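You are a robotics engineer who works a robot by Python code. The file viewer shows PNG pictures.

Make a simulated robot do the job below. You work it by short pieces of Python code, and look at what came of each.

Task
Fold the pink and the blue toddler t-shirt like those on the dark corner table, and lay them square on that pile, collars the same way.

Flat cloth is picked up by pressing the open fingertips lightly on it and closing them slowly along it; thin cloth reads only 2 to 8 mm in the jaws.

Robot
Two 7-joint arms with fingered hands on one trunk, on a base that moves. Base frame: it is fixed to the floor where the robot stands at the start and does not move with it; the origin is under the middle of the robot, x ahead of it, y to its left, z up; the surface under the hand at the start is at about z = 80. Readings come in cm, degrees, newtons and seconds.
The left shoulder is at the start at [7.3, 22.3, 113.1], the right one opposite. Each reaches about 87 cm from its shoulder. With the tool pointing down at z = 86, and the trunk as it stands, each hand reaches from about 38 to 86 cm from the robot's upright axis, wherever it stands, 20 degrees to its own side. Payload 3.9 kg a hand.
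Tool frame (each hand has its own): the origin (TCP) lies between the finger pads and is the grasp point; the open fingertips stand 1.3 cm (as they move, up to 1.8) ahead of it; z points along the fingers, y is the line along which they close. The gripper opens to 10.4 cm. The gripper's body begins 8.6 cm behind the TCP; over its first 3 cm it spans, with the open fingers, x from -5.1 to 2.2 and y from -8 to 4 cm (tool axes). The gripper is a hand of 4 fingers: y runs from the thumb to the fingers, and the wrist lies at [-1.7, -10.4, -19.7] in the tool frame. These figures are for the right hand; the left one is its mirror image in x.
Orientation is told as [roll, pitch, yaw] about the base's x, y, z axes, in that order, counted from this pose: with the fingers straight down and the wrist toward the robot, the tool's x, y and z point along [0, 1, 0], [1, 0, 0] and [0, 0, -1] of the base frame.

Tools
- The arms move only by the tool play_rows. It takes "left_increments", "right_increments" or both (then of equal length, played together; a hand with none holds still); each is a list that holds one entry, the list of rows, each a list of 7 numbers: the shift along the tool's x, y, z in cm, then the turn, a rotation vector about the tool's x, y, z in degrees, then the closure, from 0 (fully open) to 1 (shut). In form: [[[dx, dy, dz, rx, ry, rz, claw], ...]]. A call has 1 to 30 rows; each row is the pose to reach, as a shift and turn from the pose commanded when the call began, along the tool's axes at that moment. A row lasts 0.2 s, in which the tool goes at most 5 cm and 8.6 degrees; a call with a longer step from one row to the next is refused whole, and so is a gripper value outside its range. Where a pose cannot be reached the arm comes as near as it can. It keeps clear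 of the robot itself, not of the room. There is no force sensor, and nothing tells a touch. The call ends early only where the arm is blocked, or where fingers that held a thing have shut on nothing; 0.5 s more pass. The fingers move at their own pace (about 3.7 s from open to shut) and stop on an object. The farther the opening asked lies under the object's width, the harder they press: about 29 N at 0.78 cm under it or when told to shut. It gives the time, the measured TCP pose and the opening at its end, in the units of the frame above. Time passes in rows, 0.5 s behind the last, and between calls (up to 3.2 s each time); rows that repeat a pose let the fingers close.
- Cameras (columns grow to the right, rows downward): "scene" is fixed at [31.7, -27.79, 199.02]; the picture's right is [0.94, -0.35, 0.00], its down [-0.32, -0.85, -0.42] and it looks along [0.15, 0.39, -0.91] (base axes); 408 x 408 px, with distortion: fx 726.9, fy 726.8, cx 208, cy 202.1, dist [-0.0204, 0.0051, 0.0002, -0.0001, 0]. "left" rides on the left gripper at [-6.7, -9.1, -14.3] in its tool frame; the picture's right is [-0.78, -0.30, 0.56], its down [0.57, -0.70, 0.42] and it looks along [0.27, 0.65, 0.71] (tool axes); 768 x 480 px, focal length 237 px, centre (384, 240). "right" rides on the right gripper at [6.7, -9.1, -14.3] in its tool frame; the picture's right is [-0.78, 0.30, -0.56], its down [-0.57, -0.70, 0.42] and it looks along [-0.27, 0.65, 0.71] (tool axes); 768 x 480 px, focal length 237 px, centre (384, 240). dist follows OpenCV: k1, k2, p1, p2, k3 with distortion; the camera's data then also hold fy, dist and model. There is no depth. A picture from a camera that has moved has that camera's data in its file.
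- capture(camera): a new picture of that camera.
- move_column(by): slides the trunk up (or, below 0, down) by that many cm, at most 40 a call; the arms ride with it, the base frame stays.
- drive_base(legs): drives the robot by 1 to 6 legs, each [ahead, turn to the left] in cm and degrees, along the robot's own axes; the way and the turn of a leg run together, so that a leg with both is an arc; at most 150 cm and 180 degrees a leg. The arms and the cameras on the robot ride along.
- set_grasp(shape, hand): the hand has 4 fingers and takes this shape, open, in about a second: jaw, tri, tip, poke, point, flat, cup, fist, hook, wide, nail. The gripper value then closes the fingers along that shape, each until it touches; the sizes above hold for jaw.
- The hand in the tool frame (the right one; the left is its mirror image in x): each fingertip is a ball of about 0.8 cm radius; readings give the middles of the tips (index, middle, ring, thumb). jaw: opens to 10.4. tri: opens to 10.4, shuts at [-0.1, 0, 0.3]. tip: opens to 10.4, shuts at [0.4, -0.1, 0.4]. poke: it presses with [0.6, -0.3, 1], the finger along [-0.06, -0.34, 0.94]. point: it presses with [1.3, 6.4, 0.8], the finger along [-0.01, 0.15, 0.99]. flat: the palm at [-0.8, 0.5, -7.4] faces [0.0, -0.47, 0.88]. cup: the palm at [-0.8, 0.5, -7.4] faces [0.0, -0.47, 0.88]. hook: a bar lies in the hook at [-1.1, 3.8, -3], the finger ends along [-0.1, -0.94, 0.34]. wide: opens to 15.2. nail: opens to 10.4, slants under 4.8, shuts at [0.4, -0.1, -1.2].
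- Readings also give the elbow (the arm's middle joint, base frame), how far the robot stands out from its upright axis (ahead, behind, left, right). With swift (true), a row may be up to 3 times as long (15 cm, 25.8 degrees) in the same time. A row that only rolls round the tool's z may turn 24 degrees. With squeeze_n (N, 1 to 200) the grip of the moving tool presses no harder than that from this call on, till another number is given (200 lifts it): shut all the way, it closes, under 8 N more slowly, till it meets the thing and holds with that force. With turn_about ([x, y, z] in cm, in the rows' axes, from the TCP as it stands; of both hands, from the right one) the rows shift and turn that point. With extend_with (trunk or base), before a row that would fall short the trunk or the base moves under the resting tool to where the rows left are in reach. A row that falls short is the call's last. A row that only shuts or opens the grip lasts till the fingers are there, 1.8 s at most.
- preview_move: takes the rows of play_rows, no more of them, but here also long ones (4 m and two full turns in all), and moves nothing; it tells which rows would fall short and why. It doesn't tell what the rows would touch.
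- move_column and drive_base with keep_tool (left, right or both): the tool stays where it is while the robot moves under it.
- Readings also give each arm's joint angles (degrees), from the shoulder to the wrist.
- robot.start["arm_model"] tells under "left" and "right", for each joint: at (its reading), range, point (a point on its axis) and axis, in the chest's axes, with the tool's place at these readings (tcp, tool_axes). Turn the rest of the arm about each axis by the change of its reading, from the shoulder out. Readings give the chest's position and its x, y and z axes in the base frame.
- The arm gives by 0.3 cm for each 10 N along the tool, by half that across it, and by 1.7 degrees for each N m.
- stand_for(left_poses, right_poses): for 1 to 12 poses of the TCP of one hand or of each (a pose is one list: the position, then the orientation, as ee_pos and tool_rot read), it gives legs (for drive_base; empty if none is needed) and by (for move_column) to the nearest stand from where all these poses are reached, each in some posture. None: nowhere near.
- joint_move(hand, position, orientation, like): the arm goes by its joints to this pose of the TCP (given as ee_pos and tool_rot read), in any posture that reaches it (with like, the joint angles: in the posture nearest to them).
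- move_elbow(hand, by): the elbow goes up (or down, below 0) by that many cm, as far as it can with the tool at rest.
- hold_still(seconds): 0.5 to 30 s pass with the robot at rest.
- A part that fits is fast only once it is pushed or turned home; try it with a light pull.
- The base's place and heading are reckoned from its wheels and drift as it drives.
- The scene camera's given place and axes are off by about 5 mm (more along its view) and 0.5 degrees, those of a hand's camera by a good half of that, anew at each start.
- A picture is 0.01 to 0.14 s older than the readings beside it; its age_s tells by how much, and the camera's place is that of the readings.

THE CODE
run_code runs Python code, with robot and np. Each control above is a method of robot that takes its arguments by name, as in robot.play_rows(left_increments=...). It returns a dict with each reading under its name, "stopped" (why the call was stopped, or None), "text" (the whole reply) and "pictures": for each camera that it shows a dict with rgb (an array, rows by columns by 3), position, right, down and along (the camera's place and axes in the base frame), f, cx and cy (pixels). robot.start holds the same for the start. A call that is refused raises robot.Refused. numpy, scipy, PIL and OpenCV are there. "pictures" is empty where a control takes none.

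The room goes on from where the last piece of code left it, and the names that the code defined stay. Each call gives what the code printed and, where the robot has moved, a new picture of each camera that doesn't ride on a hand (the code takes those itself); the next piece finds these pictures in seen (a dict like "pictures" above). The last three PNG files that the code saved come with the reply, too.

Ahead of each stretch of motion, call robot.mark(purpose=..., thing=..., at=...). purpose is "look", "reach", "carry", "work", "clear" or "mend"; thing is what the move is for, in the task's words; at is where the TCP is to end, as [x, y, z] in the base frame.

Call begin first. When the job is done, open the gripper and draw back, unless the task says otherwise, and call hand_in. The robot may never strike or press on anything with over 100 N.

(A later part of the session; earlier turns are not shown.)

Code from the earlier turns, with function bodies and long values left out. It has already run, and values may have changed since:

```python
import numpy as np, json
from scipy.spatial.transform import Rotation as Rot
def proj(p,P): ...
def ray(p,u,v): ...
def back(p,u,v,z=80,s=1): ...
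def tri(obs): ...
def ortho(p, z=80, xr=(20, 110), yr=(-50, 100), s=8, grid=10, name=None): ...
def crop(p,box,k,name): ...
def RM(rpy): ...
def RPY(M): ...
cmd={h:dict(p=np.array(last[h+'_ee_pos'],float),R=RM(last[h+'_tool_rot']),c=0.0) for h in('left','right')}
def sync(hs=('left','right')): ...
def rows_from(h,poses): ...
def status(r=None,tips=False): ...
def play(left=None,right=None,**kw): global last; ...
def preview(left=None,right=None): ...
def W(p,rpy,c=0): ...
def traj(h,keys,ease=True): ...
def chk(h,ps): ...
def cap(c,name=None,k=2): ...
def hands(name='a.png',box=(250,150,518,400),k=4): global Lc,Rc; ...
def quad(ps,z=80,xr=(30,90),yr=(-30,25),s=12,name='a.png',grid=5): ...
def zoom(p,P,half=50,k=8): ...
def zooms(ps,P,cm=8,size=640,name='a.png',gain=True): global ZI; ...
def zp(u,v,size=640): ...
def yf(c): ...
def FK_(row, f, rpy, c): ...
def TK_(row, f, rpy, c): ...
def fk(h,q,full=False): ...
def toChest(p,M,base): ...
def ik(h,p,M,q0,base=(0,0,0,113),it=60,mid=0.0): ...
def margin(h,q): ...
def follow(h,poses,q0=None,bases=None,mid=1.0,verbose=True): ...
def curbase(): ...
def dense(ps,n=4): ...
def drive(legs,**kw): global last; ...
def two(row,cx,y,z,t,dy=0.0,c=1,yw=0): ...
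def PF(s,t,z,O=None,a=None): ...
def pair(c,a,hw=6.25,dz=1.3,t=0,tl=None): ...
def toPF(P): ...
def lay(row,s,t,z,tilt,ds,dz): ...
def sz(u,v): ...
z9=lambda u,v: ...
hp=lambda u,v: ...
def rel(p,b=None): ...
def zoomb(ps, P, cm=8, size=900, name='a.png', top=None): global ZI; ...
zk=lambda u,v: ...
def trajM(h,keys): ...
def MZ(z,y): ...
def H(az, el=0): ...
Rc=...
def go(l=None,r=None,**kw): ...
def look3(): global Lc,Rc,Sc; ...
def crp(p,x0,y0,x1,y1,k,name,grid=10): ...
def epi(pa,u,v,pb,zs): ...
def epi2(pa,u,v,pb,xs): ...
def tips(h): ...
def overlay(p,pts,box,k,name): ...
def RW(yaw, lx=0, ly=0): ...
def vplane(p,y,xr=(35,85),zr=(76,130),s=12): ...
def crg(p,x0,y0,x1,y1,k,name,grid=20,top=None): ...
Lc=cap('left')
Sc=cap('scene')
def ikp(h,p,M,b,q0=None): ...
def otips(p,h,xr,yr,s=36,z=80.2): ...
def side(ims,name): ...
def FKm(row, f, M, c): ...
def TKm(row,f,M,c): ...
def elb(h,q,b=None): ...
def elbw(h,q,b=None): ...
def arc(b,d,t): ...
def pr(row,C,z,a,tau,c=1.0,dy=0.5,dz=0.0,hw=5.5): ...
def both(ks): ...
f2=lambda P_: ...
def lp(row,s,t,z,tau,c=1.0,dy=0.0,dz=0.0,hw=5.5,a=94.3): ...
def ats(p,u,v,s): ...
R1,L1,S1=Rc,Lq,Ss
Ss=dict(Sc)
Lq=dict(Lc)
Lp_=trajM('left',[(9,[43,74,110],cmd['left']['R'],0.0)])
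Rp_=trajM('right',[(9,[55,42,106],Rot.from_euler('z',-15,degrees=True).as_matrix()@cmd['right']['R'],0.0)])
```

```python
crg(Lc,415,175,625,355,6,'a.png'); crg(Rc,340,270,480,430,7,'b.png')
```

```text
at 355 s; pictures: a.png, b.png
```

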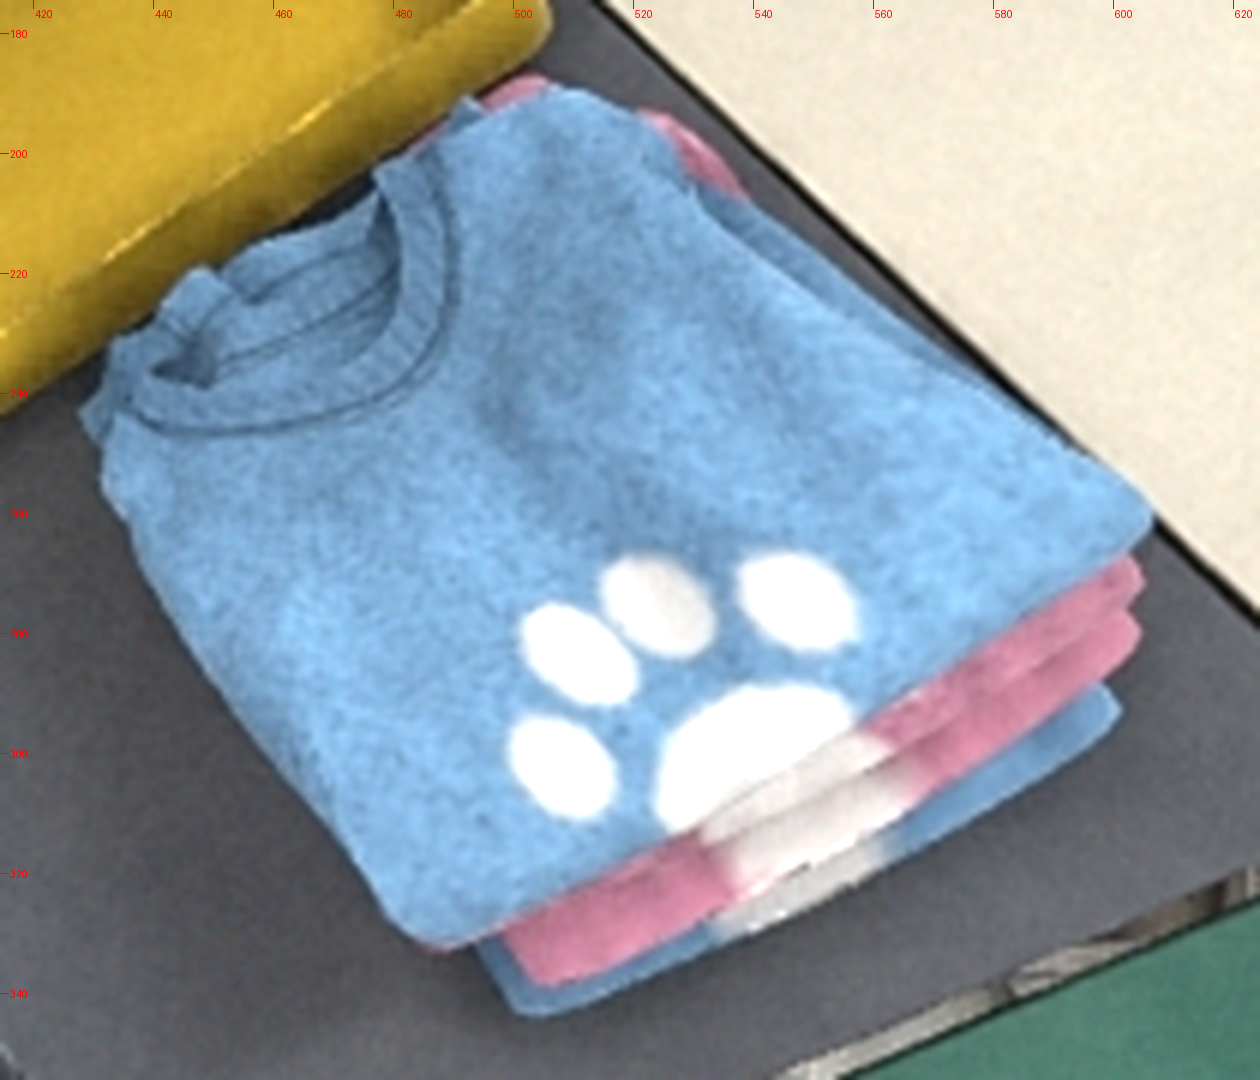

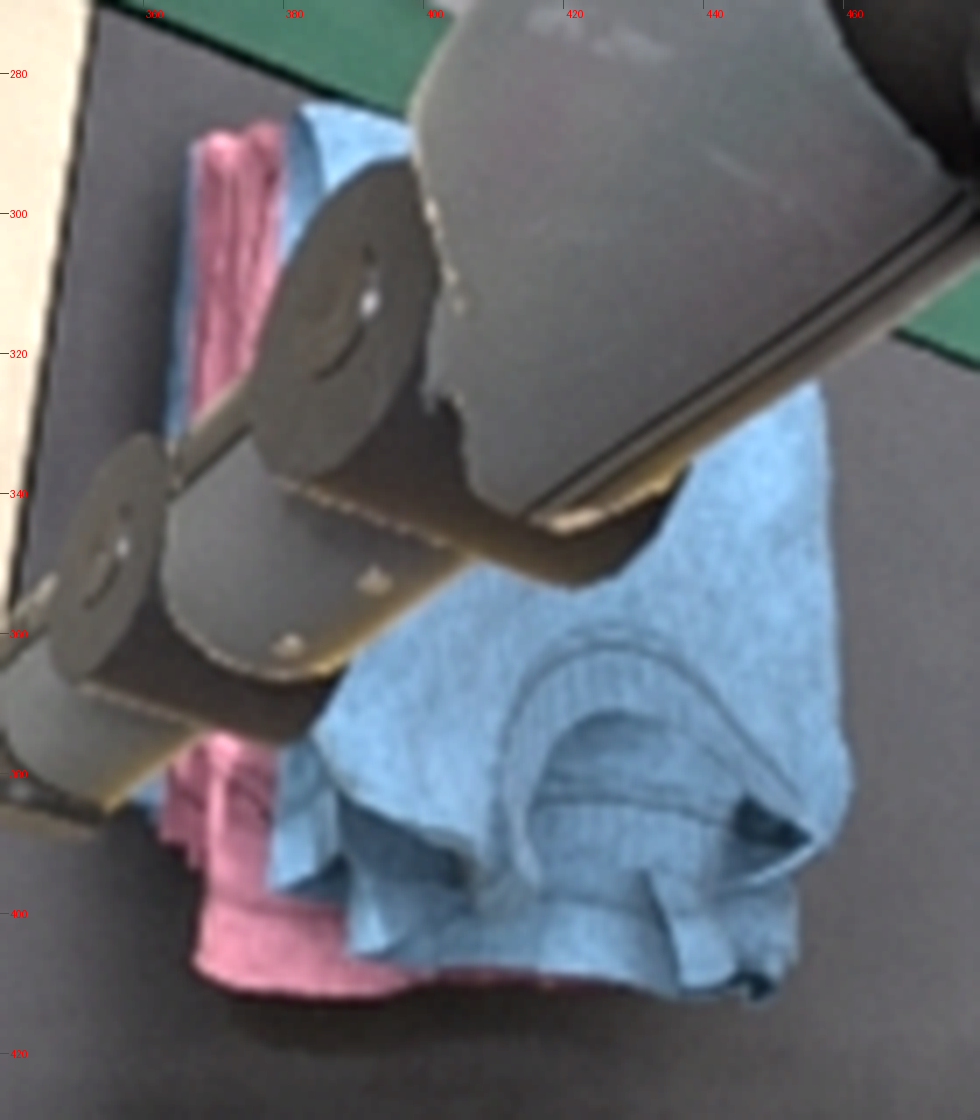

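Request:
hand_in()

```text
Handed in.
```

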